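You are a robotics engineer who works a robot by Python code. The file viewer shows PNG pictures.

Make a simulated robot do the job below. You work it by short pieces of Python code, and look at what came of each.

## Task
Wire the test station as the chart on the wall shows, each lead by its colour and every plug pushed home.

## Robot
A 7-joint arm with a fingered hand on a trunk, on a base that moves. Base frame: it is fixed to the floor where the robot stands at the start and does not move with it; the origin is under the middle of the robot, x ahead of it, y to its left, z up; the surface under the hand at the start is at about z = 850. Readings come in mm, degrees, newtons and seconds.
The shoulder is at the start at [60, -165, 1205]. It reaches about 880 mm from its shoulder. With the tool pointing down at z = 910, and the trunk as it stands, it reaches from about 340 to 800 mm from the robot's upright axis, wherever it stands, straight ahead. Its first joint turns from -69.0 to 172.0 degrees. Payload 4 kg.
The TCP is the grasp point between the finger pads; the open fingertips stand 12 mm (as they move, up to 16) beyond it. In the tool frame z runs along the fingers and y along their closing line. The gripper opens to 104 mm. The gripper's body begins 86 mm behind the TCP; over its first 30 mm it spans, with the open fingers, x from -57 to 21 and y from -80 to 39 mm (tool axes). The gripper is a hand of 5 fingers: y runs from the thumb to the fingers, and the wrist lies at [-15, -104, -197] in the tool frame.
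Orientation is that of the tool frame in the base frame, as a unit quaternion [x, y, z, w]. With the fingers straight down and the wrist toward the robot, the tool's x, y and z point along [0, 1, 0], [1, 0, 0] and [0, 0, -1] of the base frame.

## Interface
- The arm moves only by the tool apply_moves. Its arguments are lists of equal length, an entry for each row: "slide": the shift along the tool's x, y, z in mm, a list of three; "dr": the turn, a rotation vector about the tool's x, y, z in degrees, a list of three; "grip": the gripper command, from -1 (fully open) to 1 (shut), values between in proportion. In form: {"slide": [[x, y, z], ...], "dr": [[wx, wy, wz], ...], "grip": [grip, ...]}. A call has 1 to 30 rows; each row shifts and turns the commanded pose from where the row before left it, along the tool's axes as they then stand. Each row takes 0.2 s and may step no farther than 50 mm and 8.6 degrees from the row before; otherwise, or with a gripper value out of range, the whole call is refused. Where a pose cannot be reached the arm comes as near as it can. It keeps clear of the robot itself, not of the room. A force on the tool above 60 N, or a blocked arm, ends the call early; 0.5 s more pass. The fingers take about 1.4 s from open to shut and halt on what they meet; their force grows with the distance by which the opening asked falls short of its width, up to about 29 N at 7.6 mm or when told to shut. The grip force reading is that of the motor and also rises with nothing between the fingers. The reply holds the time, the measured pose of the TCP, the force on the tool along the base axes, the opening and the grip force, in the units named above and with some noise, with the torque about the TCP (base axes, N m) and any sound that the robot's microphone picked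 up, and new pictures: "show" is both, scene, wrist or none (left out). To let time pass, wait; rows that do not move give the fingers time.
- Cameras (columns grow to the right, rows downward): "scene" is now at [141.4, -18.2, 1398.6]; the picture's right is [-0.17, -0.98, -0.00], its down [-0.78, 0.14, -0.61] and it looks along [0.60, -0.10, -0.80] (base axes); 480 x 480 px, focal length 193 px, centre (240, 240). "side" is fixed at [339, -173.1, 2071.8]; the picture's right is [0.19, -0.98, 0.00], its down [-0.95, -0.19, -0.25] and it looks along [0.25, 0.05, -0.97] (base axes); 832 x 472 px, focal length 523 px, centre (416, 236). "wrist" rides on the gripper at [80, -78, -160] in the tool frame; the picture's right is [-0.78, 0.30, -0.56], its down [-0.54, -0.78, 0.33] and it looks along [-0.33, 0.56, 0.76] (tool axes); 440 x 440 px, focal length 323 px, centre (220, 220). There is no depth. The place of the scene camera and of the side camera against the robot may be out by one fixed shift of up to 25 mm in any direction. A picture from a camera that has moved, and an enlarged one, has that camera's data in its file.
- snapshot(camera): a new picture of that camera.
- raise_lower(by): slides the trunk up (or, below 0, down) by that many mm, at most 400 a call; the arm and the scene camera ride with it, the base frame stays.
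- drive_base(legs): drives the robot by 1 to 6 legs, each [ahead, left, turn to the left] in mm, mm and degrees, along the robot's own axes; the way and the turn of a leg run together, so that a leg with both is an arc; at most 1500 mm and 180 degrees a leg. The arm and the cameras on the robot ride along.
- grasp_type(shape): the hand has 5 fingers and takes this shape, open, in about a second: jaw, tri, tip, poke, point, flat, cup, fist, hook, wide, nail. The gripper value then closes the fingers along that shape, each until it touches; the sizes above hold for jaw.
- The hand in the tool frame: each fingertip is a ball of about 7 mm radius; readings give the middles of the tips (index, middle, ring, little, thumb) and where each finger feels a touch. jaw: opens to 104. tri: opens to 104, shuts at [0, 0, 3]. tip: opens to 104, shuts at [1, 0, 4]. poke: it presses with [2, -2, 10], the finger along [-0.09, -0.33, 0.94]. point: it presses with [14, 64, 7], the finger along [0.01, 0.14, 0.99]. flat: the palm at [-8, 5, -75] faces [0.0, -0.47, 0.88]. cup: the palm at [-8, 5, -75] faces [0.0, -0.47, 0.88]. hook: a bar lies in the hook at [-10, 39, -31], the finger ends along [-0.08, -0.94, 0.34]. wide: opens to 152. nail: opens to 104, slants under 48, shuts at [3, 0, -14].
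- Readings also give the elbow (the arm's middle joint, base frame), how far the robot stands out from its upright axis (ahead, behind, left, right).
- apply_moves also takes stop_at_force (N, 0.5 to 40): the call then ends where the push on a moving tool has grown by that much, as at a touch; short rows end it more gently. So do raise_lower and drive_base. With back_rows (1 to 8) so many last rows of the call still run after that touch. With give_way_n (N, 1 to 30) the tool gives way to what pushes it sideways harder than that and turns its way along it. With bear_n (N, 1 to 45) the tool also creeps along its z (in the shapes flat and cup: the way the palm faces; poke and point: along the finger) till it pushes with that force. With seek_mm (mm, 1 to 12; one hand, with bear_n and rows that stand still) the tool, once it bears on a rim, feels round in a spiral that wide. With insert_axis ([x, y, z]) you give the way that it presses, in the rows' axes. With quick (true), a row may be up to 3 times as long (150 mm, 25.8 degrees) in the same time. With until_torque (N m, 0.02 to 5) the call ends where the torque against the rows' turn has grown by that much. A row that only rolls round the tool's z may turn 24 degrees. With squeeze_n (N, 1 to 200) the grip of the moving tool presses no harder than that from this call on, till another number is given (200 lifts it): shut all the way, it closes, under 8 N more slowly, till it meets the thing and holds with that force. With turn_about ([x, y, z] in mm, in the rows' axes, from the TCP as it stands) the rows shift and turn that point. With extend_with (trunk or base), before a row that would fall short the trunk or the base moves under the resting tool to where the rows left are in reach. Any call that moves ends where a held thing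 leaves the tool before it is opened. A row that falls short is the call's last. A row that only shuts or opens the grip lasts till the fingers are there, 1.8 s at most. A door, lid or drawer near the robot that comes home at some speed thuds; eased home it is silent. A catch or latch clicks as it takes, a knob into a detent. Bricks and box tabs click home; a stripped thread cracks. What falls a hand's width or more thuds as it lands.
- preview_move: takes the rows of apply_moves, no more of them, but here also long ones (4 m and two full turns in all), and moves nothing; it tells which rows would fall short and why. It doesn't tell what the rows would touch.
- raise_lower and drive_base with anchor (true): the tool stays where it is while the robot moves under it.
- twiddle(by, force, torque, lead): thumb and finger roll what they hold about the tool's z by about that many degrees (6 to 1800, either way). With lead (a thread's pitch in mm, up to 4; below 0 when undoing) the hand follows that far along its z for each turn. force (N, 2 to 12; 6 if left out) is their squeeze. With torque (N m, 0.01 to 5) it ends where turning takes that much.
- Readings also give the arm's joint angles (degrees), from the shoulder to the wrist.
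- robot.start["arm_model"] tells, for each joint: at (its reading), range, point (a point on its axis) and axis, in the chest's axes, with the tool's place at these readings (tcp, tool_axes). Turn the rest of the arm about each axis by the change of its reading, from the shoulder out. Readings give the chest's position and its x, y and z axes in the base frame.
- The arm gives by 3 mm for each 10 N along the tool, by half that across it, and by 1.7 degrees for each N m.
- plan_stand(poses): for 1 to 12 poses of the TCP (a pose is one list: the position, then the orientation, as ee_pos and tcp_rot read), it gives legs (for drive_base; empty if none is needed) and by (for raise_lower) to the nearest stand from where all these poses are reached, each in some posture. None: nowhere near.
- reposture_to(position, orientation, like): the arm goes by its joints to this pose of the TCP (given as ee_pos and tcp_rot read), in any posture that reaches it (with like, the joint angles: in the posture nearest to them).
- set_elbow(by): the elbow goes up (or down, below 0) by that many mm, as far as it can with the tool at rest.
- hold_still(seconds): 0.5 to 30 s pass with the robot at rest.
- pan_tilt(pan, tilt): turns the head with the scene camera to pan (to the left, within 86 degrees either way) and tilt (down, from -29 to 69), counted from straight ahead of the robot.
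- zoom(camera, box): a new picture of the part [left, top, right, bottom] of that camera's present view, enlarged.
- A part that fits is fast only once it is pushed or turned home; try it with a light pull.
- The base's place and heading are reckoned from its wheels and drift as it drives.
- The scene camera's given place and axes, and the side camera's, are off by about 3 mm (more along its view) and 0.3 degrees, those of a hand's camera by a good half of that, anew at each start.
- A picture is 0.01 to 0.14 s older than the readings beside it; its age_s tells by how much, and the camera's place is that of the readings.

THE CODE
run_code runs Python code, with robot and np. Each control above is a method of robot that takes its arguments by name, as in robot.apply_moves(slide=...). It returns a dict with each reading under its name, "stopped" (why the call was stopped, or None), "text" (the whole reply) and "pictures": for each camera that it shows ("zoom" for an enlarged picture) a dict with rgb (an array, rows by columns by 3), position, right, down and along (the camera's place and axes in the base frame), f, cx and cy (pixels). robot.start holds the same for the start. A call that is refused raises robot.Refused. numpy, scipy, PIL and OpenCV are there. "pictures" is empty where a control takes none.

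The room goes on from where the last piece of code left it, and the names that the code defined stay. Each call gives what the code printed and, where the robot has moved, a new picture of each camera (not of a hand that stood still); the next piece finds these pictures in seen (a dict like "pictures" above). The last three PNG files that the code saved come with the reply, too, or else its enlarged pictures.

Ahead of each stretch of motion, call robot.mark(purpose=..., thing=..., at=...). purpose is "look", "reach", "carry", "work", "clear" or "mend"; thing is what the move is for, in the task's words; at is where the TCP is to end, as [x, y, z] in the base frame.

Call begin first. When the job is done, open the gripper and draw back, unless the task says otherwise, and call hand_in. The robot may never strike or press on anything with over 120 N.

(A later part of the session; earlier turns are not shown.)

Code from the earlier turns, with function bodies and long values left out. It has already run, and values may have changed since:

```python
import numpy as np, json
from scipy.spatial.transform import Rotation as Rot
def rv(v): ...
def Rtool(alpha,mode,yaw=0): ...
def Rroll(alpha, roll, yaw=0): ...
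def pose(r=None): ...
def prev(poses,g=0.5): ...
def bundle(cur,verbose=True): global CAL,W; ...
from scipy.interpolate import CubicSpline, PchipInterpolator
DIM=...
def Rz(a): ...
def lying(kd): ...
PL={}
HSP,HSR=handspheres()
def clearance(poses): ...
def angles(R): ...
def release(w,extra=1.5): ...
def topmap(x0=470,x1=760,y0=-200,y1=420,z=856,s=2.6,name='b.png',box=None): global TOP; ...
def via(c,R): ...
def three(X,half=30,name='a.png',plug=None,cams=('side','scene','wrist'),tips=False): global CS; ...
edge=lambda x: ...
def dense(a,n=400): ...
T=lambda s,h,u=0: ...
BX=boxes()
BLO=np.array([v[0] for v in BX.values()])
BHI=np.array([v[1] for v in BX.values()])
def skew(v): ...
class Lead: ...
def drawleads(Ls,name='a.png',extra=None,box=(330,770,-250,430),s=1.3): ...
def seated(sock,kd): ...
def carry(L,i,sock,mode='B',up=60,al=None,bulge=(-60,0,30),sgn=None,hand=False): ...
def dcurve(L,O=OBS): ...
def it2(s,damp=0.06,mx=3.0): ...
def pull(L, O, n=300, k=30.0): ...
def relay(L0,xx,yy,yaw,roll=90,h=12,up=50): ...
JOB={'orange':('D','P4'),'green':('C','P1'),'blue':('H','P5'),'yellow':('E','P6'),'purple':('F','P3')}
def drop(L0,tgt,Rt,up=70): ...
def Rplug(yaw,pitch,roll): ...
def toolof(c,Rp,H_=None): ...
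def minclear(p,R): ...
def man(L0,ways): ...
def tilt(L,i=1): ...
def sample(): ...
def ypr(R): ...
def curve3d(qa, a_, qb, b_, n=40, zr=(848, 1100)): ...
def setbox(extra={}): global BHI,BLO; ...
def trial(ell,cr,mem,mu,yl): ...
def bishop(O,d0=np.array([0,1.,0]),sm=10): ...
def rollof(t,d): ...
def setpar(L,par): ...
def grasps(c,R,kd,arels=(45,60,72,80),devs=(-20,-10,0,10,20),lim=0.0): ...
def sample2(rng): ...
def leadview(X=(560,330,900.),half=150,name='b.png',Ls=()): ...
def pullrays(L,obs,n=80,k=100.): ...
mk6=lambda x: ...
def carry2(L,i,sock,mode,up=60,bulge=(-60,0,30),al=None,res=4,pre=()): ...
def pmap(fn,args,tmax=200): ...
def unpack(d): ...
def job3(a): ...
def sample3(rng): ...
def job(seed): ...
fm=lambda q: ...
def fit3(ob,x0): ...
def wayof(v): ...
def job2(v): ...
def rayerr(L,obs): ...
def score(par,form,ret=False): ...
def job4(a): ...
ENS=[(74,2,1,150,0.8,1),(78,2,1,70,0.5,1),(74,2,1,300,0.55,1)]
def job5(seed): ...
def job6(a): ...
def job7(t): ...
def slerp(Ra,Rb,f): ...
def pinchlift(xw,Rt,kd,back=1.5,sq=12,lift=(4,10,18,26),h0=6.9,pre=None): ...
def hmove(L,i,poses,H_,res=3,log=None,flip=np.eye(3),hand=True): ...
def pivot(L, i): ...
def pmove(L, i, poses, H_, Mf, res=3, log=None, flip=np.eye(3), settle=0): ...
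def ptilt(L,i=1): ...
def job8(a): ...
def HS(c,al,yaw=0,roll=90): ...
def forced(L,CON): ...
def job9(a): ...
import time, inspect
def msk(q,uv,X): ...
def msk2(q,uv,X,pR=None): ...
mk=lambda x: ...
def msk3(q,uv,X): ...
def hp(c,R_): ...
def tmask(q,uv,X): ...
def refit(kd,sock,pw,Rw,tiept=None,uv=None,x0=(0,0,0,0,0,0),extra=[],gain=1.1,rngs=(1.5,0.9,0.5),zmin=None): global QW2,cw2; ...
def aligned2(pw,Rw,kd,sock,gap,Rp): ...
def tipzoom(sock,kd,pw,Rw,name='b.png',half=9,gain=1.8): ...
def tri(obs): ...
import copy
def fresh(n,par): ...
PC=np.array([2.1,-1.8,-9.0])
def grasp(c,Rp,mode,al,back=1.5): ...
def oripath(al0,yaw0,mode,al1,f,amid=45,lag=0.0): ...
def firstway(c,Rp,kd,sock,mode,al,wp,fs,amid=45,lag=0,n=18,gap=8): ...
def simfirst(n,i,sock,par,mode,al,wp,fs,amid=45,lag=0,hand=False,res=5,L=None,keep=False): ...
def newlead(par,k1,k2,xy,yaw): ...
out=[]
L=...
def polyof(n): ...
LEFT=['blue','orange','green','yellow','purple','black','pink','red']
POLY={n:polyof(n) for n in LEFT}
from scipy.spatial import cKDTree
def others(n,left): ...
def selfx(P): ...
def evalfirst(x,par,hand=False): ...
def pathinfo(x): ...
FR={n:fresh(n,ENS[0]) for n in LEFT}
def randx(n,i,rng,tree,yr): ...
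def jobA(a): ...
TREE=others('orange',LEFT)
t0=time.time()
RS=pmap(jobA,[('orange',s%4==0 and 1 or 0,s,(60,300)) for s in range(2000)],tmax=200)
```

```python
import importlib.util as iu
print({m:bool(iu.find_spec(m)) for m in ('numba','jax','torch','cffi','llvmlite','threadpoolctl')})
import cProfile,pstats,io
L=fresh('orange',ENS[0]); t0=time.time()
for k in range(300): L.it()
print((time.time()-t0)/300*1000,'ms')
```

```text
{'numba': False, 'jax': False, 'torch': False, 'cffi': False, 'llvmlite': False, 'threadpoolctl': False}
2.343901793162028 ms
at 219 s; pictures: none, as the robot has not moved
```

```python
def hopen(w=7.0):
    S=HSP.copy(); S[:9,1]+=w*np.array([1,1,1,1,.8,.6,.6,.3,0]); S[9:18,1]-=w*np.array([1,1,1,1,.8,.6,.6,.3,0]); return S
HSO=hopen()
def boxcl(p,R,S=HSP,skip=()):
    C=S@R.T+p; d=np.linalg.norm(np.maximum(0,np.maximum(BLO[None]-C[:,None],C[:,None]-BHI[None])),axis=2)-HSR[:,None]
    for k in skip: d[:,k]=99
    return d.min()
def graspcl(L,j,tree):
    c,Rp=L.plug(j); Q=dense(L.P[1:],70); Q=Q[np.linalg.norm(Q-c,axis=1)>30]; best=(-99,None)
    for mode in ('HS','TD'):
        for al in (70,85):
            (p,R),yaw=grasp(c,Rp,mode,al); C=HSO@R.T+p; b=boxcl(p,R,HSO,skip=(0,))
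            cab=(np.linalg.norm(C[:,None]-Q[None],axis=2)-HSR[:,None]-2).min(); low=C[:,2]-HSR<861; oth=(tree.query(C[low,:2])[0]-HSR[low]-4).min()
            v=min(b,cab+8,oth+4)
            if v>best[0]: best=(v,(mode,al,round(b),round(cab),round(oth)))
    return best
def full(x,pars,tree):
    x=dict(x,tree=tree); tot=[];I=[]
    for par in pars:
        cst,inf,L=evalfirst(x,par); v,g=graspcl(L,1-x['i'],tree); cst+=max(0,10-v)*0.15; inf['g']=g; tot.append(cst); I.append(inf)
    return float(np.mean(tot)*0.6+np.max(tot)*0.4)+x['ln']/400,I
def mutate(x,rng,s=1.0):
    for k in range(50):
        y=dict(x); y['wp']=x['wp']+rng.normal(0,28*s,x['wp'].shape); y['fs']=np.clip(np.sort(x['fs']+rng.normal(0,0.1*s,len(x['fs']))),0,1); y['amid']=float(np.clip(x['amid']+rng.normal(0,8*s),15,75)); y['lag']=float(np.clip(x['lag']+rng.normal(0,0.2*s),-0.9,0.9))
        ln,cl,pcl=pathinfo(y)
        if ln<750 and cl>6 and pcl>22 and y['wp'][:,2].max()<1150: y['ln']=ln; return y
    return dict(x)
def jobB(x): cst,I=full(x,ENS,TREE); return cst,x,I
def evolve(pop,gens,nk=10,nc=36,seed=0,tmax=100,s=1.0):
    rng=np.random.default_rng(seed); t0=time.time()
    for g_ in range(gens):
        pop.sort(key=lambda r:r[0]); par=pop[:nk]; kids=[mutate(par[int(rng.integers(len(par)))][1],rng,s) for k in range(nc)]
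        pop+=pmap(jobB,kids,tmax=60)
        if time.time()-t0>tmax: break
    pop.sort(key=lambda r:r[0]); return pop
def showpop(pop,n=8):
    for cst,x,I in pop[:n]:
        print(round(cst,1),x['i'],x['mode'],'ln',round(x['ln']),x['wp'].round().astype(int).tolist(),x['fs'].round(2),round(x['amid']),round(x['lag'],1))
        for inf in I: print('      ',inf['c'].astype(int).tolist(),inf['ypr'].astype(int).tolist(),'My',inf['My'],'hit',inf['hit'],'de',inf['de'],'sx',inf['sx'],'Mx',inf['Mx'],inf['g'])
t0=time.time(); POP=pmap(jobB,[r[1] for r in RS[:60]],tmax=90); POP.sort(key=lambda r:r[0])
P0=evolve([r for r in POP if r[1]['i']==0],3,nk=6,tmax=90); print(time.time()-t0); showpop(P0,5); P1=[r for r in POP if r[1]['i']==1]; showpop(P1,4)
```

```text
219.40660905838013
6.1 0 HS ln 553 [[568, 258, 973], [594, 176, 919], [687, 119, 1047]] [0.34 0.92 0.93] 64 -0.5
       [542, 79, 854] [-125, -3, 179] My 18.0 hit 0.0 de 8 sx 39 Mx 0.5 ('TD', 70, 21, 29, -9)
       [546, 76, 856] [-125, -11, 176] My 18.7 hit 0.0 de 6 sx 41 Mx 0.5 ('TD', 70, 17, 29, -10)
       [543, 79, 854] [-121, -1, 180] My 18.0 hit 1.0 de 8 sx 39 Mx 0.2 ('TD', 70, 18, 30, -6)
6.9 0 HS ln 647 [[516, 220, 1081], [696, 85, 1082], [625, 123, 996]] [0.55 0.66 0.75] 56 -0.6
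       [563, 81, 855] [-112, -10, 178] My 20.9 hit 0.0 de 11 sx 43 Mx 0.6 ('TD', 85, -1, 29, 4)
       [563, 84, 859] [-119, -12, 143] My 22.5 hit 0.0 de 14 sx 44 Mx 0.4 ('TD', 85, 1, 30, 1)
       [565, 87, 854] [-112, -6, 179] My 21.6 hit 0.0 de 16 sx 41 Mx 0.3 ('TD', 85, -3, 29, 10)
7.0 0 HS ln 575 [[542, 241, 970], [602, 164, 912], [667, 170, 1069]] [0.4  0.93 0.95] 67 -0.1
       [549, 77, 855] [-124, -8, 179] My 16.6 hit 0.0 de 7 sx 40 Mx 0.5 ('TD', 70, 14, 29, -9)
       [553, 81, 858] [-128, -17, 160] My 17.2 hit 0.0 de 12 sx 41 Mx 0.3 ('TD', 70, 11, 29, -8)
       [555, 78, 854] [-121, -5, 179] My 16.5 hit 0.0 de 8 sx 40 Mx 0.4 ('TD', 70, 7, 29, -6)
7.1 0 HS ln 661 [[449, 96, 1016], [651, 219, 1038], [644, 123, 1060]] [0.51 0.88 1.  ] 25 0.3
       [550, 78, 855] [-124, -8, 179] My 10.1 hit 1.0 de 8 sx 41 Mx 0.5 ('TD', 70, 12, 29, -8)
       [552, 82, 858] [-126, -13, 154] My 10.7 hit 0.0 de 12 sx 42 Mx 0.3 ('TD', 70, 11, 29, -6)
       [555, 78, 854] [-122, -4, 179] My 10.1 hit 0.0 de 8 sx 40 Mx 0.6 ('TD', 70, 7, 29, -7)
7.1 0 HS ln 624 [[477, 245, 1022], [613, 62, 1035], [594, 146, 970]] [0.56 0.81 0.92] 45 -0.6
       [544, 74, 854] [-116, -1, 180] My 13.8 hit 1.0 de 2 sx 39 Mx 0.1 ('TD', 70, 17, 30, -8)
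       [546, 74, 855] [-121, -7, 178] My 14.4 hit 0.0 de 4 sx 42 Mx 0.5 ('TD', 70, 16, 29, -10)
       [545, 75, 854] [-111, 0, 180] My 13.6 hit 0.0 de 4 sx 38 Mx 0.3 ('TD', 70, 14, 30, -3)
6.1 1 HS ln 666 [[655, 214, 987], [629, 192, 1114], [584, 82, 985]] [0.2  0.39 0.71] 33 0.7
       [584, 133, 854] [-100, -1, -1] My 12.2 hit 0.0 de 59 sx 33 Mx 1.1 ('TD', 70, -10, 26, 67)
       [594, 134, 854] [-90, -2, -1] My 13.9 hit 0.0 de 60 sx 37 Mx 1.3 ('TD', 70, -10, 26, 65)
       [582, 148, 854] [42, 0, -179] My 18.4 hit 0.0 de 32 sx 33 Mx 2.0 ('HS', 70, 1, 0, 33)
6.9 1 HS ln 613 [[592, 298, 979], [588, 297, 936], [616, 281, 994]] [0.41 0.76 1.  ] 55 -0.6
       [581, 139, 854] [-98, 0, -1] My 14.7 hit 2.0 de 64 sx 33 Mx 1.8 ('TD', 70, -10, 26, 73)
       [589, 131, 855] [-94, -3, -2] My 15.5 hit 4.0 de 56 sx 35 Mx 1.5 ('TD', 70, -10, 26, 65)
       [572, 150, 854] [-117, -1, 177] My 14.7 hit 3.0 de 76 sx 34 Mx 4.4 ('TD', 85, -9, 26, 70)
6.9 1 HS ln 663 [[622, 239, 964], [565, 80, 1083], [561, 132, 1016]] [0.37 0.58 0.75] 43 0.1
       [597, 142, 855] [-92, -6, 0] My 10.6 hit 0.0 de 68 sx 23 Mx 0.5 ('TD', 70, -10, 25, 75)
       [598, 129, 854] [-87, -2, -1] My 14.2 hit 0.0 de 55 sx 28 Mx 1.2 ('TD', 70, -10, 26, 59)
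       [582, 146, 854] [41, 0, -179] My 18.5 hit 0.0 de 30 sx 23 Mx 2.0 ('HS', 70, 1, 0, 31)
7.5 1 HS ln 719 [[489, 237, 1000], [578, 179, 1065], [485, 157, 1102]] [0.28 0.44 1.  ] 34 -0.7
       [592, 144, 854] [-91, -1, 0] My 13.4 hit 0.0 de 70 sx 25 Mx 0.8 ('TD', 70, -10, 26, 77)
       [588, 129, 856] [-100, -9, -1] My 17.9 hit 0.0 de 55 sx 26 Mx 1.1 ('TD', 70, -10, 25, 64)
       [573, 135, 854] [49, 0, -179] My 21.4 hit 0.0 de 15 sx 25 Mx 2.0 ('HS', 70, 6, 0, 19)
at 219 s; pictures: none, as the robot has not moved
```

```python
def graspcl(L,j,tree):
    c,Rp=L.plug(j); Q=dense(L.P[1:],70); Q=Q[np.linalg.norm(Q-c,axis=1)>30]; best=(-99,None)
    for mode in ('HS','TD'):
        for al in (70,85):
            for dy in (-10,0,10):
                (p,R),yaw=grasp(c,Rz(dy)@Rp,mode,al); C=HSO@R.T+p; b=boxcl(p,R,HSO,skip=(0,))
                cab=(np.linalg.norm(C[:,None]-Q[None],axis=2)-HSR[:,None]-2).min(); low=C[:,2]-HSR<861; oth=(tree.query(C[low,:2])[0]-HSR[low]-4).min()
                v=min(b,cab+8,oth+4)-abs(dy)*0.2
                if v>best[0]: best=(v,(mode,al,dy,round(b),round(cab),round(oth)))
    return best
def rand2(n,rng,xr,yr,zr,mode='HS',i=0,al=70):
    while True:
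        x=dict(n=n,i=i,sock=JOB[n][i],mode=mode,al=al,amid=rng.uniform(20,70),lag=rng.uniform(-0.8,0.8))
        x['wp']=np.c_[rng.uniform(*xr,2),rng.uniform(*yr,2),rng.uniform(*zr,2)]; x['fs']=np.clip(np.sort(rng.uniform(0.1,1.2,2)),0,1)
        ln,cl,pcl=pathinfo(x)
        if ln<600 and cl>6 and pcl>22: x['ln']=ln; return x
rng=np.random.default_rng(1); t0=time.time()
P2=pmap(jobB,[rand2('orange',rng,(500,680),(60,260),(980,1110)) for k in range(90)],tmax=110)
P2=evolve(P2,4,nk=6,nc=30,tmax=110,s=0.8); print(time.time()-t0); showpop(P2,8)
```

```text
271.8661358356476
5.4 0 HS ln 495 [[493, 252, 970], [636, 92, 1016]] [0.5  0.82] 39 -0.7
       [543, 77, 854] [-121, -1, 179] My 9.8 hit 1.0 de 6 sx 38 Mx 0.3 ('TD', 70, 10, 16, 28, -1)
       [544, 79, 856] [-124, -7, 168] My 10.3 hit 0.0 de 8 sx 43 Mx 0.5 ('TD', 70, 10, 16, 28, -2)
       [545, 75, 854] [-112, 0, 180] My 9.8 hit 1.0 de 3 sx 38 Mx 0.3 ('TD', 70, 10, 14, 28, 3)
5.8 0 HS ln 568 [[488, 264, 994], [662, 83, 1034]] [0.73 0.88] 37 -0.8
       [546, 76, 855] [-123, -7, 179] My 10.2 hit 1.0 de 6 sx 39 Mx 0.3 ('TD', 70, 10, 14, 28, -3)
       [544, 95, 858] [-130, -13, 159] My 10.7 hit 0.0 de 25 sx 40 Mx 0.4 ('TD', 70, 10, 17, 28, 11)
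       [548, 77, 854] [-123, -3, 179] My 10.1 hit 0.0 de 7 sx 39 Mx 0.4 ('TD', 70, 10, 12, 28, -3)
6.1 0 HS ln 452 [[554, 231, 1023], [670, 101, 1025]] [0.6  0.89] 37 -0.8
       [543, 77, 854] [-119, -1, 179] My 12.8 hit 0.0 de 6 sx 38 Mx 0.2 ('TD', 70, 10, 16, 28, 0)
       [557, 75, 857] [-116, -6, 156] My 13.2 hit 0.0 de 5 sx 44 Mx 0.4 ('TD', 85, 10, 4, 28, 1)
       [547, 77, 854] [-118, -1, 180] My 12.5 hit 0.0 de 6 sx 40 Mx 0.2 ('TD', 70, 10, 12, 28, 1)
6.1 0 HS ln 443 [[510, 235, 991], [643, 97, 1004]] [0.7  0.84] 34 -0.7
       [542, 77, 854] [-118, 0, 179] My 10.3 hit 1.0 de 6 sx 39 Mx 0.4 ('TD', 70, 10, 17, 28, 1)
       [549, 78, 857] [-121, -4, 147] My 10.7 hit 0.0 de 7 sx 42 Mx 0.3 ('TD', 70, 10, 10, 28, 0)
       [544, 75, 854] [-114, 0, 180] My 10.2 hit 0.0 de 3 sx 38 Mx 0.3 ('TD', 70, 10, 14, 28, 2)
6.8 0 HS ln 446 [[533, 223, 978], [682, 120, 1037]] [0.68 0.93] 39 -0.7
       [548, 77, 854] [-120, -3, 179] My 10.7 hit 0.0 de 6 sx 40 Mx 0.3 ('TD', 70, 10, 11, 28, -1)
       [560, 73, 857] [-117, -11, 165] My 11.1 hit 0.0 de 3 sx 43 Mx 0.5 ('TD', 85, 10, 1, 28, -2)
       [550, 76, 854] [-117, -1, 180] My 10.4 hit 0.0 de 6 sx 40 Mx 0.3 ('TD', 70, 10, 9, 28, 1)
7.1 0 HS ln 430 [[543, 212, 1001], [642, 61, 992]] [0.5 1. ] 25 -0.8
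       [542, 78, 854] [-127, -2, 179] My 10.9 hit 0.0 de 8 sx 41 Mx 0.5 ('TD', 70, 10, 19, 28, -4)
       [553, 67, 855] [-120, -7, 176] My 11.4 hit 0.0 de 3 sx 43 Mx 0.5 ('TD', 85, 0, 11, 29, -9)
       [546, 73, 854] [-117, -1, 180] My 10.7 hit 0.0 de 2 sx 39 Mx 0.3 ('TD', 70, 10, 13, 28, -2)
7.1 0 HS ln 452 [[587, 219, 1011], [701, 114, 1047]] [0.58 0.95] 33 -0.9
       [551, 77, 855] [-121, -7, 179] My 11.6 hit 0.0 de 7 sx 41 Mx 0.4 ('TD', 70, 10, 9, 28, -1)
       [562, 71, 857] [-119, -13, 170] My 12.0 hit 0.0 de 2 sx 42 Mx 0.5 ('TD', 85, 10, -1, 28, -3)
       [555, 78, 854] [-119, -4, 179] My 11.5 hit 0.0 de 8 sx 41 Mx 0.3 ('TD', 85, 10, 6, 28, 1)
7.2 0 HS ln 382 [[556, 191, 1030], [631, 92, 1001]] [0.65 0.81] 35 -0.7
       [542, 76, 854] [-116, 0, 179] My 12.3 hit 0.0 de 5 sx 38 Mx 0.3 ('TD', 70, 10, 17, 28, 2)
       [554, 70, 856] [-119, -4, 163] My 12.8 hit 0.0 de 1 sx 43 Mx 0.5 ('TD', 70, 10, 5, 28, -6)
       [547, 74, 854] [-110, 0, 179] My 12.1 hit 0.0 de 2 sx 39 Mx 0.5 ('TD', 70, 10, 12, 28, 3)
at 219 s; pictures: none, as the robot has not moved
```

```python
XO=dict(P2[3][1]); XO['wp']=np.array([[510,235,1000.],[640,100,1020]]); XO['fs']=np.array([0.65,0.85]); XO['amid']=36; XO['lag']=-0.7
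def robust(x,hand=True,pars=None):
    out=[]
    for par,form in pars or [(ENS[0],0),(ENS[1],0),(ENS[2],0),((74,2,1,150,1.3,1),0.25),((66,2,1,150,0.8,1),0),((85,2,1,150,0.8,1),0.25),((74,1,1,150,0.8,1),0)]:
        L0=fresh(x['n'],par); L0.form=form
        L,My,tr,way=simfirst(x['n'],x['i'],x['sock'],par,x['mode'],x['al'],x['wp'],x['fs'],x['amid'],x['lag'],hand=hand,L=L0); print(par,form,L.tell(1-x['i']),round(My,1)); out.append(L)
    return out,way
out,way=robust(XO); drawleads(out,'a.png',extra=np.array([p+R@PC for p,R in way]))
c,Rp=lying('A')(PL['orangeA']); g,H_,way,seat=firstway(c,Rp,'A','D','HS',70,XO['wp'],XO['fs'],XO['amid'],XO['lag'])
p,R=pose(); pre=[(p+[-45,0,8],R),(g[0]+[0,0,60],g[1]),g]
print(len(way)); print(prev(pre+way[::max(1,len(way)//24)]+[seat])['text'][:600])
print(clearance(way+[seat]))
```

```text
(74, 2, 1, 150, 0.8, 1) 0 c [544.  76. 854.] yaw -115 pitch -0 roll 179 48.5
(78, 2, 1, 70, 0.5, 1) 0 c [552.  75. 857.] yaw -119 pitch -4 roll 152 49.3
(74, 2, 1, 300, 0.55, 1) 0 c [545.  75. 854.] yaw -113 pitch -0 roll 180 49.4
(74, 2, 1, 150, 1.3, 1) 0.25 c [544.  75. 854.] yaw -112 pitch -0 roll 179 48.4
(66, 2, 1, 150, 0.8, 1) 0 c [543.  69. 854.] yaw -100 pitch 1 roll -179 41.5
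(85, 2, 1, 150, 0.8, 1) 0.25 c [566.  75. 858.] yaw -116 pitch -12 roll 92 54.9
(74, 1, 1, 150, 0.8, 1) 0 c [544.  74. 854.] yaw -115 pitch -0 roll 180 47.1
19
every row is in reach
fingertips at the last pose, as now bent (base frame): [[654.0, 153.0, 911.0], [626.0, 128.0, 931.0], [623.0, 125.0, 950.0], [621.0, 124.0, 963.0], [653.0, 111.0, 911.0]]
{'table': (17.5, 19, [86, -88, -174]), 'charger': (6.7, 19, [3, -14, -14])}
at 219 s; pictures: scene, wrist, side, a.png
```

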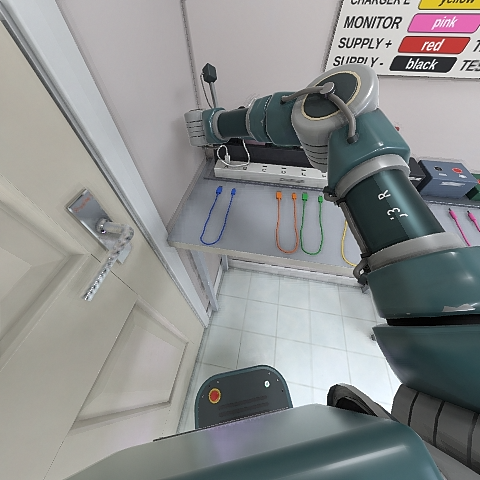

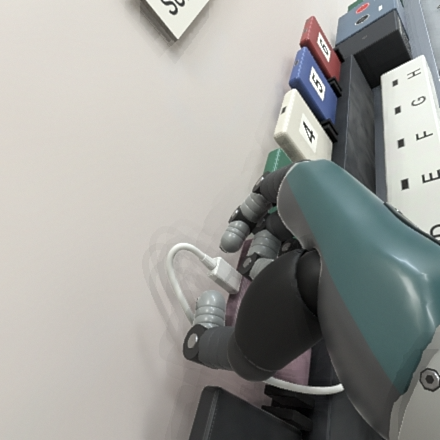

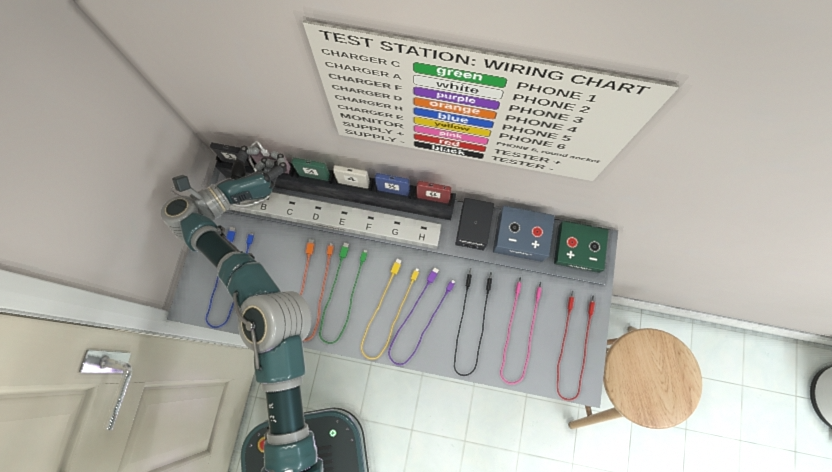

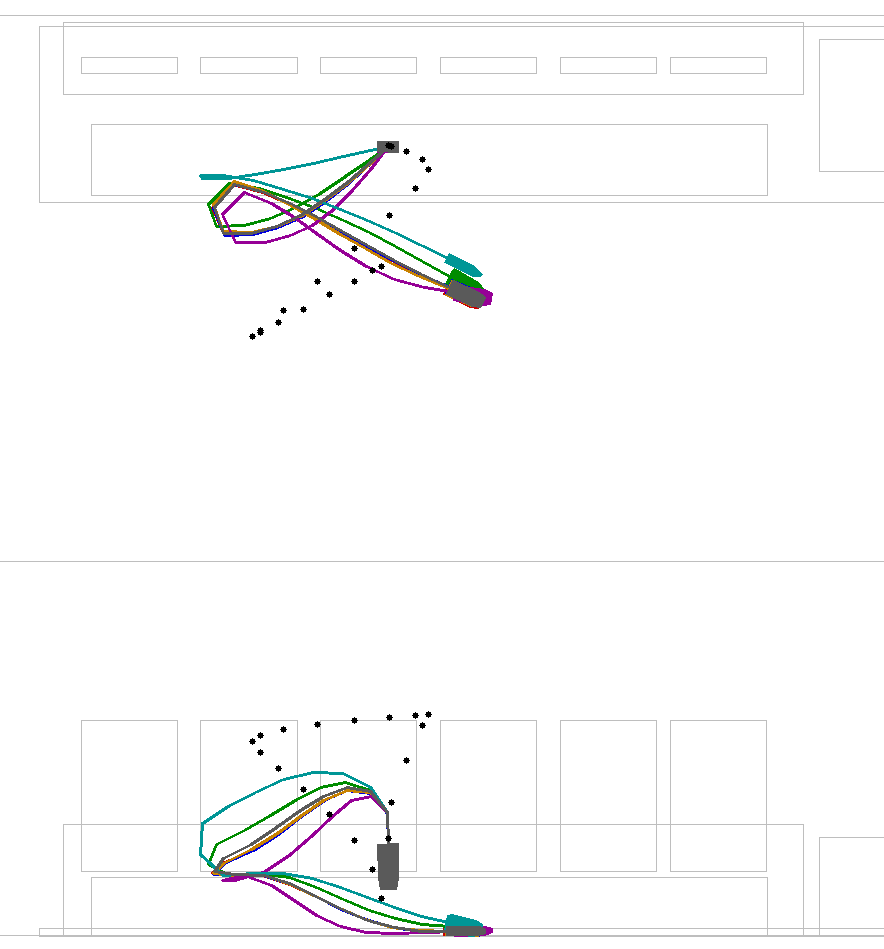

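```python
L=fresh('orange',ENS[0]); c,Rp=L.plug(0); g,H_,way,seat=firstway(c,Rp,'A','D','HS',70,XO['wp'],XO['fs'],XO['amid'],XO['lag']); print(H_[0])
for w_ in way:
    log=[]; hmove(L,0,[w_],H_,res=5,log=log,hand=True); p_,R_=w_
    Xt=(L.X[~L.skip]-p_)@R_; D=np.linalg.norm(Xt[:,None]-HSP[None],axis=2)-HSR-1.8; a,b=np.unravel_index(D.argmin(),D.shape)
    print(np.round(log[-1]).astype(int).tolist(),np.round(angles(R_)).tolist(),round(D.min(),1),L.bd[~L.skip][a],HSP[b],L.tell(1))
```

```text
[ 2.72 -1.8  -9.71]
[566, 137, 880, 0, -10, 0] [70.0, 90.0, 4.0] 7.5 1 [-26.   0. -38.] c [567.  91. 854.] yaw 6 pitch 1 roll 0
[562, 143, 902, 0, -11, 2] [67.0, 92.0, 4.0] 7.5 1 [-26.   0. -38.] c [567.  91. 854.] yaw 6 pitch 1 roll 0
[554, 158, 924, 0, -11, 7] [61.0, 98.0, 4.0] 7.5 1 [-26.   0. -38.] c [567.  91. 854.] yaw 7 pitch 1 roll 0
[543, 176, 945, 0, -9, 15] [53.0, 111.0, 3.0] 7.4 1 [-26.   0. -38.] c [568.  91. 854.] yaw 9 pitch 1 roll 0
[532, 196, 963, 1, -6, 26] [44.0, 137.0, 3.0] 6.9 2 [-28.5  11.5 -36. ] c [568.  92. 854.] yaw 12 pitch 1 roll 2
[521, 215, 979, 0, -2, 29] [37.0, 171.0, 2.0] 4.6 2 [-31.  23. -34.] c [569.  89. 854.] yaw 3 pitch 1 roll 9
[514, 229, 991, 0, 1, 29] [33.0, -158.0, 2.0] 0.5 2 [-31.  23. -34.] c [568.  82. 856.] yaw -26 pitch 2 roll 32
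[510, 235, 999, 1, -1, 29] [30.0, -138.0, 2.0] 0.0 2 [-31.  23. -34.] c [564.  77. 857.] yaw -48 pitch 4 roll 56
[515, 229, 1004, 0, 6, 37] [28.0, -128.0, 1.0] -0.8 2 [-31.  23. -34.] c [562.  76. 857.] yaw -52 pitch 5 roll 67
[530, 211, 1008, 0, 34, 65] [27.0, -122.0, 1.0] -0.7 2 [-31.  23. -34.] c [560.  74. 857.] yaw -59 pitch 4 roll 84
[552, 186, 1012, 1, 47, 96] [26.0, -117.0, 1.0] -0.8 2 [-31.  23. -34.] c [557.  73. 856.] yaw -75 pitch 3 roll 87
[578, 157, 1015, 0, 22, 72] [26.0, -112.0, 1.0] 0.5 2 [-31.  23. -34.] c [556.  72. 856.] yaw -82 pitch 1 roll 88
[603, 130, 1018, -1, 23, 75] [25.0, -109.0, 1.0] 0.4 2 [-31.  23. -34.] c [556.  72. 856.] yaw -86 pitch 1 roll 88
[624, 110, 1019, -1, 22, 72] [24.0, -105.0, 1.0] 0.4 2 [-31.  23. -34.] c [555.  72. 856.] yaw -91 pitch 1 roll 87
[639, 100, 1020, -2, 23, 67] [24.0, -101.0, 1.0] 0.2 2 [-31.  23. -34.] c [554.  72. 856.] yaw -97 pitch 1 roll 87
[646, 105, 1011, -2, 3, 22] [22.0, -97.0, 0.0] 1.1 2 [-31.  23. -34.] c [554.  72. 856.] yaw -100 pitch 1 roll 87
[652, 118, 985, -2, 1, 18] [21.0, -93.0, 0.0] 3.6 2 [-31.  23. -34.] c [552.  73. 856.] yaw -107 pitch 1 roll 86
[656, 129, 953, -2, 1, 13] [20.0, -90.0, 0.0] 5.3 2 [-28.5  11.5 -36. ] c [552.  72. 856.] yaw -107 pitch 0 roll 88
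[657, 131, 925, -2, 1, 8] [20.0, -90.0, 0.0] 4.7 2 [-47.  12. -46.] c [552.  72. 856.] yaw -108 pitch -0 roll 90
at 219 s; pictures: none, as the robot has not moved
```

```python
def sk(v):
    S=np.zeros(v.shape+(3,)); S[...,0,1]=-v[...,2]; S[...,0,2]=v[...,1]; S[...,1,0]=v[...,2]; S[...,1,2]=-v[...,0]; S[...,2,0]=-v[...,1]; S[...,2,1]=v[...,0]; return S
def expm(v):
    t2=(v*v).sum(-1)+1e-18; t=np.sqrt(t2); a=np.sin(t)/t; b=(1-np.cos(t))/t2; M=b[...,None,None]*v[...,:,None]*v[...,None,:]+sk(v*a[...,None]); c=np.cos(t)
    for k in range(3): M[...,k,k]+=c
    return M
def logm(R):
    v=np.stack([R[...,2,1]-R[...,1,2],R[...,0,2]-R[...,2,0],R[...,1,0]-R[...,0,1]],-1)/2; s=np.sqrt((v*v).sum(-1))+1e-15; c=(R[...,0,0]+R[...,1,1]+R[...,2,2]-1)/2
    return v*(np.arctan2(s,c)/s)[...,None]
mv_=lambda M,v:(M@v[...,None])[...,0]
TT=lambda M:np.swapaxes(M,-1,-2)
def crs(a,b): return np.stack([a[...,1]*b[...,2]-a[...,2]*b[...,1],a[...,2]*b[...,0]-a[...,0]*b[...,2],a[...,0]*b[...,1]-a[...,1]*b[...,0]],-1)
R180=Rz(180); BLK=np.r_[np.zeros(3),np.repeat(np.arange(20),3)+1]; UP=BLK[:,None]<=BLK[None]
class BL:
    def __init__(s,Ls,boxes_=None):
        L=Ls[0]; s.k=L.k; s.l=L.l; s.pts=L.pts; s.bd=L.bd; s.rr=L.rr; s.B=len(Ls); s.cab=np.nonzero((L.bd>0)&(L.bd<19))[0]; s.Ls=Ls
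        for a in ('p0','R0','Q','m','e0'): setattr(s,a,np.array([getattr(L,a) for L in Ls],float))
        s.K=np.array([L.K[None]*L.mult[:,None] for L in Ls]); s.mu=np.array([L.mu for L in Ls]); s.form=np.array([L.form for L in Ls],float)
        s.hold={i:(np.array([L.hold[i][0] for L in Ls]),np.array([L.hold[i][1] for L in Ls])) for i in L.hold}; s.tool=None; s.fk()
        s.anc=np.array([s.X[b] if L.anc is None else L.anc for b,L in enumerate(Ls)]); s.S=HSP
        bb=boxes_ or BX; s.lo=np.array([v[0] for v in bb.values()],np.float32); s.hi=np.array([v[1] for v in bb.values()],np.float32); s.touch=np.zeros(s.B)
    def fk(s):
        R=np.empty((s.B,20,3,3)); R[:,0]=s.R0
        for j in range(19): R[:,j+1]=R[:,j]@s.Q[:,j]
        ln=np.r_[DIM[s.k[0]]['L']/2,np.full(18,s.l)]; ax=R[...,0]; s.R=R; s.P=np.concatenate([s.p0[:,None],s.p0[:,None]+np.cumsum(ax[:,:-1]*ln[:,None],1)],1)
        s.X=s.P[:,s.bd]+mv_(R[:,s.bd],s.pts); s.G=s.P+ax*np.r_[0,np.full(18,s.l/2),DIM[s.k[1]]['L']/2][:,None]
    def plug(s,i): return (s.G[:,0],s.R[:,0]@R180) if i==0 else (s.G[:,-1],s.R[:,-1])
    def it(s,damp=0.06,mx=3.0):
        B=s.B; O=s.p0[:,None]; G=s.G-O; md=s.m*damp; I6=np.zeros((B,20,6,6)); Fs=np.zeros((B,20,6)); wt=md.copy(); F=np.zeros((B,20,3)); F[...,2]=-s.m; Tq=np.zeros((B,20,3)); rw=np.zeros((B,20)); rw[:,[0,19]]=md[:,[0,19]]*100
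        for i,(pt,Rt) in s.hold.items():
            b=19*i; c,R=s.plug(i); F[:,b]+=1e4*(pt-c); wt[:,b]+=1e4; Tq[:,b]+=3e6*logm(Rt@TT(R)); rw[:,b]+=3e6
        SG=sk(G)*wt[...,None,None]; I6[...,:3,3:]=-SG; I6[...,3:,:3]=SG; I6[...,3:,3:]=-wt[...,None,None]*G[...,:,None]*G[...,None,:]; g2=wt*(G*G).sum(-1)+rw
        for k in range(3): I6[...,k,k]=wt; I6[...,3+k,3+k]+=g2
        Fs[...,:3]=F; Fs[...,3:]=crs(G,F)+Tq
        X32=s.X.astype(np.float32); mrg=(s.rr+1.0).astype(np.float32); mrg=np.where(np.isin(s.bd,[19*i for i in s.hold]),-1e4,mrg).astype(np.float32)[None,:,None]; near=None
        for k in range(3):
            xk=X32[:,:,k,None]; t=(xk+mrg>s.lo[:,k])&(xk-mrg<s.hi[:,k]); near=t if near is None else near&t
        bi,ii,kk=np.nonzero(near); Xc=s.X[bi,ii]; lo=s.lo[kk]-Xc; hi=Xc-s.hi[kk]; dd=np.maximum(lo,hi); out=np.maximum(dd,0); do=np.sqrt((out*out).sum(1)); sg=np.where(hi>lo,1.,-1.)
        d=np.where(do>0,do,dd.max(1))-s.rr[ii]; nv=np.where(do[:,None]>0,out*sg/np.maximum(do,1e-9)[:,None],np.eye(3)[dd.argmax(1)]*sg); mu=s.mu[bi]
        if s.tool is not None:
            Xt=(s.X[:,s.cab]-s.tool[0][:,None])@s.tool[1]; d2=(Xt*Xt).sum(-1)[...,None]+(s.S*s.S).sum(1)-2*Xt@s.S.T; b2,i2,k2=np.nonzero(d2<(HSR+2.8)**2)
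            if len(b2):
                v=Xt[b2,i2]-s.S[k2]; dv=np.sqrt((v*v).sum(1)); bi=np.r_[bi,b2]; ii=np.r_[ii,s.cab[i2]]; d=np.r_[d,dv-HSR[k2]-1.8]; nv=np.r_[nv,mv_(s.tool[1][b2],v/dv[:,None])]; mu=np.r_[mu,np.zeros(len(b2))]; s.touch[np.unique(b2)]+=1
        ok=d<1.0; bi,ii,d,nv,mu=bi[ok],ii[ok],d[ok],nv[ok],mu[ok]; Xc=s.X[bi,ii]; anc=s.X.copy()
        if len(bi):
            kc=400.; w=0.12; fn=kc*w*np.logaddexp(0,-d/w); kn=kc/(1+np.exp(np.clip(d/w-2,-30,30))); t=Xc-s.anc[bi,ii]; t-=nv*(t*nv).sum(1)[:,None]; kt=60.; ft=kt*np.sqrt((t*t).sum(1))+1e-9; sc=np.minimum(1,mu*fn/ft)
            Fc=nv*fn[:,None]-kt*t*sc[:,None]; o=np.argsort(fn); anc[bi[o],ii[o]]=(Xc-t*sc[:,None])[o]; k2=np.minimum(kt,mu*fn/0.7)
            C=nv[:,:,None]*nv[:,None,:]*(kn-k2)[:,None,None]+np.eye(3)*k2[:,None,None]; Xr=Xc-s.p0[bi]; Sx=sk(Xr); SC=Sx@C; M=np.empty((len(bi),7,6)); M[:,:3,:3]=C; M[:,3:6,:3]=SC; M[:,:3,3:]=TT(SC); M[:,3:6,3:]=-SC@Sx; M[:,6,:3]=Fc; M[:,6,3:]=crs(Xr,Fc)
            A=spm.csr_matrix((np.ones(len(bi)),(bi*20+s.bd[ii],np.arange(len(bi)))),shape=(B*20,len(bi)))@M.reshape(-1,42); A=A.reshape(B,20,7,6); I6+=A[:,:,:6]; Fs+=A[:,:,6]
        s.anc=anc; Ic=np.cumsum(I6[:,::-1],1)[:,::-1]; Fc=np.cumsum(Fs[:,::-1],1)[:,::-1]
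        Sj=np.zeros((B,21,6,3)); Sj[:,0,:3]=np.eye(3); Sj[:,1:,:3]=sk(s.P-O); Sj[:,1:,3:]=np.eye(3); Ic=np.concatenate([Ic[:,:1],Ic],1); Fc=np.concatenate([Fc[:,:1],Fc],1)
        St=TT(Sj); g=mv_(St,Fc); Hm=St.reshape(B,63,6)@(Ic@Sj).transpose(0,2,1,3).reshape(B,6,63); Hm=np.where(UP,Hm,TT(Hm))
        r_=logm(s.Q); e=r_-s.e0; Rm=s.R[:,:-1]@expm(r_*s.form[:,None,None]) if s.form.any() else s.R[:,:-1]; s.Mo=mv_(Rm,e*s.K); g[:,2:]-=s.Mo; Kw=(Rm*s.K[:,:,None,:])@TT(Rm)*1.15
        H5=Hm.reshape(B,21,3,21,3); jj=np.arange(2,21); H5[:,jj,:,jj,:]+=Kw.transpose(1,0,2,3)
        dq=np.linalg.solve(Hm,g.reshape(B,63,1)).reshape(B,21,3); V=np.cumsum(mv_(Sj,dq),1)[:,1:]; mv=np.abs(V[...,:3]+crs(V[...,3:],G)).max((1,2))
        dq*=np.minimum(1,np.minimum(mx/np.maximum(mv,1e-9),0.15/np.maximum(np.abs(dq[:,1:]).max((1,2)),1e-9)))[:,None,None]
        s.p0=s.p0+dq[:,0]; s.R0=expm(dq[:,1])@s.R0; s.Q=expm(mv_(TT(s.R[:,:-1]),dq[:,2:]))@s.Q; s.fk(); return mv
    def pivot(s,i):
        c,R=s.plug(i); j,k,sg=(-1,-2,-1) if i else (0,1,1); M0=sg*s.Mo[:,j]; dM=(M0-sg*s.Mo[:,k])*DIM[s.k[i]]['L']/2/s.l; ax=R[...,0]
        return mv_(TT(R),M0+dM-ax*(dM*ax).sum(1)[:,None])/1000
    def get(s,b):
        L=copy.copy(s.Ls[b]); L.p0=s.p0[b].copy(); L.R0=s.R0[b].copy(); L.Q=s.Q[b].copy(); L.anc=s.anc[b].copy(); L.hold={i:(v[0][b].copy(),v[1][b].copy()) for i,v in s.hold.items()}; L.sph=None; L.Mo=s.Mo[b].copy(); L.fk(); return L
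import scipy.sparse as spm
for form in (0,0.25):
    La=copy.deepcopy(out[0]); La.form=form; La.hold[0]=(La.hold[0][0]+[-10,5,20],rv([0.2,0.1,0.3])@La.hold[0][1]); b=BL([copy.deepcopy(La)]*2)
    for k in range(30): La.it(); b.it()
    print(form,np.abs(b.P[0]-La.P).max(),b.pivot(0)[0],pivot(La,0))
for nb in (24,48,96):
    b=BL([La]*nb); t0=time.time()
    for k in range(30): b.it()
    print(nb,(time.time()-t0)/30/nb*1e6,'us')
```

```text
0 4.637702397758403e-05 [-0.15  2.65 11.72] [-0.15  2.65 11.72]
0.25 4.714185490684031e-05 [ 0.11  2.43 11.42] [ 0.11  2.43 11.42]
24 386.94408204820417 us
48 332.937306827969 us
96 260.6776025560167 us
at 219 s; pictures: none, as the robot has not moved
```

```python
def resample(way,start,n):
    P=np.array([start[0]]+[p for p,R in way]); Rs=Rot.from_matrix(np.array([start[1]]+[R for p,R in way])); Rm=Rs.as_matrix(); C=P+Rm@PC
    d=np.maximum(np.linalg.norm(np.diff(C,axis=0),axis=1),np.degrees((Rs[:-1].inv()*Rs[1:]).magnitude())*1.3)+1e-6; t=np.r_[0,np.cumsum(d)]; u=np.linspace(0,t[-1],n+1)[1:]
    from scipy.spatial.transform import Slerp
    Rn=Slerp(t,Rs)(np.minimum(u,t[-1])).as_matrix(); Cn=np.stack([np.interp(u,t,C[:,k]) for k in range(3)],1); return Cn-Rn@PC,Rn,t[-1]
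def bsim(Ls,i,starts,ways,seats,Mf,res=4.5,boxes_=None,hand=True,rel=70,seatn=6):
    # Ls: leads, starts: tool poses at the grasp; the plug may pivot in the pinch above the moment Mf
    b=BL(Ls,boxes_); c,Rp=b.plug(i); p0=np.array([s[0] for s in starts]); R0=np.array([s[1] for s in starts]); FLP=np.where((Rp[:,2,2]<0)[:,None,None],np.diag([1.,-1,-1]),np.eye(3))
    H0=mv_(TT(R0),c-p0); H1=TT(R0)@Rp@FLP; ax=H1[:,:,0]; hd=np.arctan2(Rp[:,1,0],Rp[:,0,0]); H1=TT(R0)@expm(np.c_[0*hd,0*hd,hd])
    n=int(max(resample(w,s,2)[2] for w,s in zip(ways,starts))/res); T=[resample(w,s,n) for w,s in zip(ways,starts)]; TP=np.array([t[0] for t in T]); TR=np.array([t[1] for t in T])
    piv=np.zeros(b.B); tr=[]; Mm=np.zeros(b.B)
    def one(p_,R_,pv=True):
        nonlocal piv,Mm
        b.tool=(p_,R_) if hand else None; b.hold[i]=(p_+mv_(R_,H0),R_@H1@expm(np.c_[0*piv,np.radians(piv),0*piv])@FLP); b.it()
        if pv: My=b.pivot(i)[:,1]*FLP[:,1,1]; piv=piv+np.clip(np.sign(My)*np.maximum(0,np.abs(My)-Mf)*0.35,-1.5,1.5); Mm=np.maximum(Mm,np.abs(My))
    for k in range(n):
        one(TP[:,k],TR[:,k],False); one(TP[:,k],TR[:,k],k>3)
        if k%5==0: tr.append(b.P.copy())
    for k in range(12): one(TP[:,-1],TR[:,-1])
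    hov=[x.copy() for x in b.plug(1-i)]; pv=piv.copy()
    if seats is not None:
        SP=np.array([s[0] for s in seats])
        for f in np.linspace(0,1,seatn+1)[1:]: piv=pv*(1-f); one(TP[:,-1]+(SP-TP[:,-1])*f,TR[:,-1],False); one(TP[:,-1]+(SP-TP[:,-1])*f,TR[:,-1],False)
        b.tool=None
        for k in range(rel): b.it()
    return b,dict(piv=pv,My=Mm,tr=np.array(tr).swapaxes(0,1),hov=hov,touch=b.touch.copy())
PARS=[(ENS[0],0),(ENS[1],0),(ENS[2],0),((84,2,1,150,0.8,1),0.25),((68,1.5,1,150,1.2,1),0.1)]
def freshp(n,k):
    if (n,k) not in FRC: L=fresh(n,PARS[k][0]); L.form=PARS[k][1]; FRC[n,k]=L
    return FRC[n,k]
FRC={}
def wayx(x,L):
    c,Rp=L.plug(x['i']); return firstway(c,Rp,L.k[x['i']],x['sock'],x['mode'],x['al'],x['wp'],x['fs'],x['amid'],x['lag'])
def selfx2(P):
    Q=np.concatenate([P[...,1:,:],(P[...,1:-1,:]+P[...,2:,:])/2],-2); idx=np.r_[np.arange(19),np.arange(18)+0.5]; I=np.abs(idx[:,None]-idx[None])>2.2
    D=np.linalg.norm(Q[...,:,None,:]-Q[...,None,:,:],axis=-1); return D[...,I].min(-1)
def evalbatch(xs,ks,tree,keep=False):
    Ls=[];st=[];ws=[];se=[]; i=xs[0]['i']
    for x,kk in zip(xs,ks):
        g,H_,way,seat=wayx(x,freshp(x['n'],0))
        for k in kk: Ls.append(freshp(x['n'],k)); st.append(g); ws.append(way); se.append(seat)
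    b,o=bsim(Ls,i,st,ws,se,26 if Ls[0].k[i]=='A' else 17,boxes_=SIMBOX); c,R=b.plug(1-i); Mx=np.abs(b.pivot(1-i)[:,0]); out=[]; j=0
    for x,kk in zip(xs,ks):
        cs_=[];I=[]
        for k in kk:
            L=b.get(j); tr=o['tr'][j]; Q=np.concatenate([tr,(tr[:,1:]+tr[:,:-1])/2],1)[2:]; low=Q[...,2]<860; dd=np.full(low.shape,99.); dd[low]=tree.query(Q[low][:,:2])[0]; hit=int((dd<6).any(1).sum())
            sx=float(min(selfx2(tr).min(),selfx2(L.P))); tl=tilt(L,1-i); th=np.degrees(np.arcsin(min(1,abs(o['hov'][1][j][2,1])))); pit=abs(np.degrees(np.arcsin(R[j][2,0]))); Uz=L.P[9:12,2].max()
            v,g=graspcl(L,1-i,tree) if tl<40 else (-10,None)
            cost=tl/12+th/40+pit/8+max(0,c[j][2]-858)/3+max(0,380-c[j][0])/8+hit*0.25+max(0,9-sx)*0.3+abs(o['piv'][j])/8+max(0,10-v)*0.15+max(0,Uz-875)/25+min(o['touch'][j],60)/100
            cs_.append(cost); I.append('%s %s hov %d piv %d My %d hit %d sx %d Uz %d Mx %.1f t %d %s'%(c[j].round().astype(int).tolist(),ypr(R[j]).astype(int).tolist(),th,o['piv'][j],o['My'][j],hit,sx,Uz,Mx[j],o['touch'][j],g)); j+=1
        out.append((float(np.mean(cs_)*0.6+np.max(cs_)*0.4)+x['ln']/500,x,I))
    return (out,b) if keep else out
def jobC(a): return evalbatch(a[0],a[1],TREE)
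def many(xs,ks,tmax,nb=60):
    J=[]
    for i in (0,1):
        Z_=sorted([(x,k) for x,k in zip(xs,ks) if x['i']==i],key=lambda z:z[0]['ln'])
        if Z_: m=max(1,nb//len(Z_[0][1])); J+=[([z[0] for z in Z_[a:a+m]],[z[1] for z in Z_[a:a+m]]) for a in range(0,len(Z_),m)]
    np.random.default_rng(0).shuffle(J); return sorted(sum(pmap(jobC,J,tmax),[]),key=lambda r:r[0])
def randx(n,rng,i,mode,k,xr,yr,zr,lmax=1000,al=None):
    while True:
        x=dict(n=n,i=i,sock=JOB[n][i],mode=mode,al=al or (70 if i==0 else 85),amid=rng.uniform(15,75),lag=rng.uniform(-0.9,0.9))
        x['wp']=np.c_[rng.uniform(*xr,k),rng.uniform(*yr,k),rng.uniform(*zr,k)]; x['fs']=np.clip(np.sort(rng.uniform(0,1.4,k)),0,1)
        ln,cl,pcl=pathinfo(x)
        if ln<lmax and cl>6 and pcl>22: x['ln']=ln; return x
def showpop(pop,n=8):
    for cst,x,I in pop[:n]:
        print(round(cst,1),x['i'],x['mode'],'ln',round(x['ln']),x['wp'].round().astype(int).tolist(),x['fs'].round(2),round(x['amid']),round(x['lag'],1))
        for s_ in I: print('      ',s_)
SIMBOX={k:v for k,v in BX.items() if k not in('mon','sup','tes')}
for k in range(5): freshp('orange',k)
rng=np.random.default_rng(2); t0=time.time()
xs=[randx('orange',rng,0,['HS','TD'][s%2],2+s%4//2,(360,660),(60,330),(885,1250)) for s in range(1500)]; print(time.time()-t0)
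RS=many(xs,[[0]]*len(xs),200); print(len(RS),time.time()-t0); showpop(RS,25)
```

```text
Traceback (most recent call last):
  File "code219", line 64, in randx
    ln,cl,pcl=pathinfo(x)
              ~~~~~~~~^^^
  File "code212", line 24, in pathinfo
    C=np.array([p+R@H_[0] for p,R in way]); ln=np.linalg.norm(np.diff(C,axis=0),axis=1).sum(); cl=min(minclear(p,R) for p,R in way[1:])
                                                                                                  ~~~^^^^^^^^^^^^^^^^^^^^^^^^^^^^^^^^^^
  File "code212", line 24, in <genexpr>
    C=np.array([p+R@H_[0] for p,R in way]); ln=np.linalg.norm(np.diff(C,axis=0),axis=1).sum(); cl=min(minclear(p,R) for p,R in way[1:])
                                                                                                      ~~~~~~~~^^^^^
  File "code102", line 6, in minclear
    C=HSP@R.T+p; d=np.linalg.norm(np.maximum(0,np.maximum(BLO[None]-C[:,None],C[:,None]-BHI[None])),axis=2)-HSR[:,None]; return d.min()
                                               ~~~~~~~~~~^^^^^^^^^^^^^^^^^^^^^^^^^^^^^^^^^^^^^^^^^
<run_path>.BrokenOff: this piece has run for an hour
at 219 s; pictures: none, as the robot has not moved
```

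```python
print(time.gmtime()[3:6])
def randx(n,rng,i,mode,k,xr,yr,zr,lmax=1000,al=None):
    for tr_ in range(25):
        x=dict(n=n,i=i,sock=JOB[n][i],mode=mode,al=al or (70 if i==0 else 85),amid=rng.uniform(15,75),lag=rng.uniform(-0.9,0.9))
        x['wp']=np.c_[rng.uniform(*xr,k),rng.uniform(*yr,k),rng.uniform(*zr,k)]; x['fs']=np.clip(np.sort(rng.uniform(0,1.4,k)),0,1)
        ln,cl,pcl=pathinfo(x)
        if ln<lmax and cl>4 and pcl>22: x['ln']=ln; return x
    return None
x=dict(XO,mode='TD'); t0=time.time(); print(pathinfo(x),pathinfo(XO),time.time()-t0)
for al in (70,65,60):
    g,H_,way,seat=wayx(dict(x,al=al),freshp('orange',0)); print(al,clearance(way[-3:]+[seat]))
```

```text
(12, 3, 39)
(np.float64(461.4102481590958), np.float64(-2.468289858151934), np.float64(60.90298515171162)) (np.float64(461.41024815909566), np.float64(23.70116376126964), np.float64(60.90298515171162)) 0.02218341827392578
70 {'table': (14.2, 3, [-47, 12, -46]), 'charger': (-9.5, 3, [-31, 23, -34]), 'board': (10.5, 3, [-47, 12, -46])}
65 {'table': (18.5, 3, [-47, 12, -46]), 'charger': (-9.5, 3, [-31, 23, -34]), 'board': (15.6, 3, [-47, 12, -46])}
60 {'table': (23.0, 3, [-47, 12, -46]), 'charger': (-9.4, 3, [-31, 23, -34]), 'board': (20.7, 3, [-47, 12, -46])}
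at 219 s; pictures: none, as the robot has not moved
```

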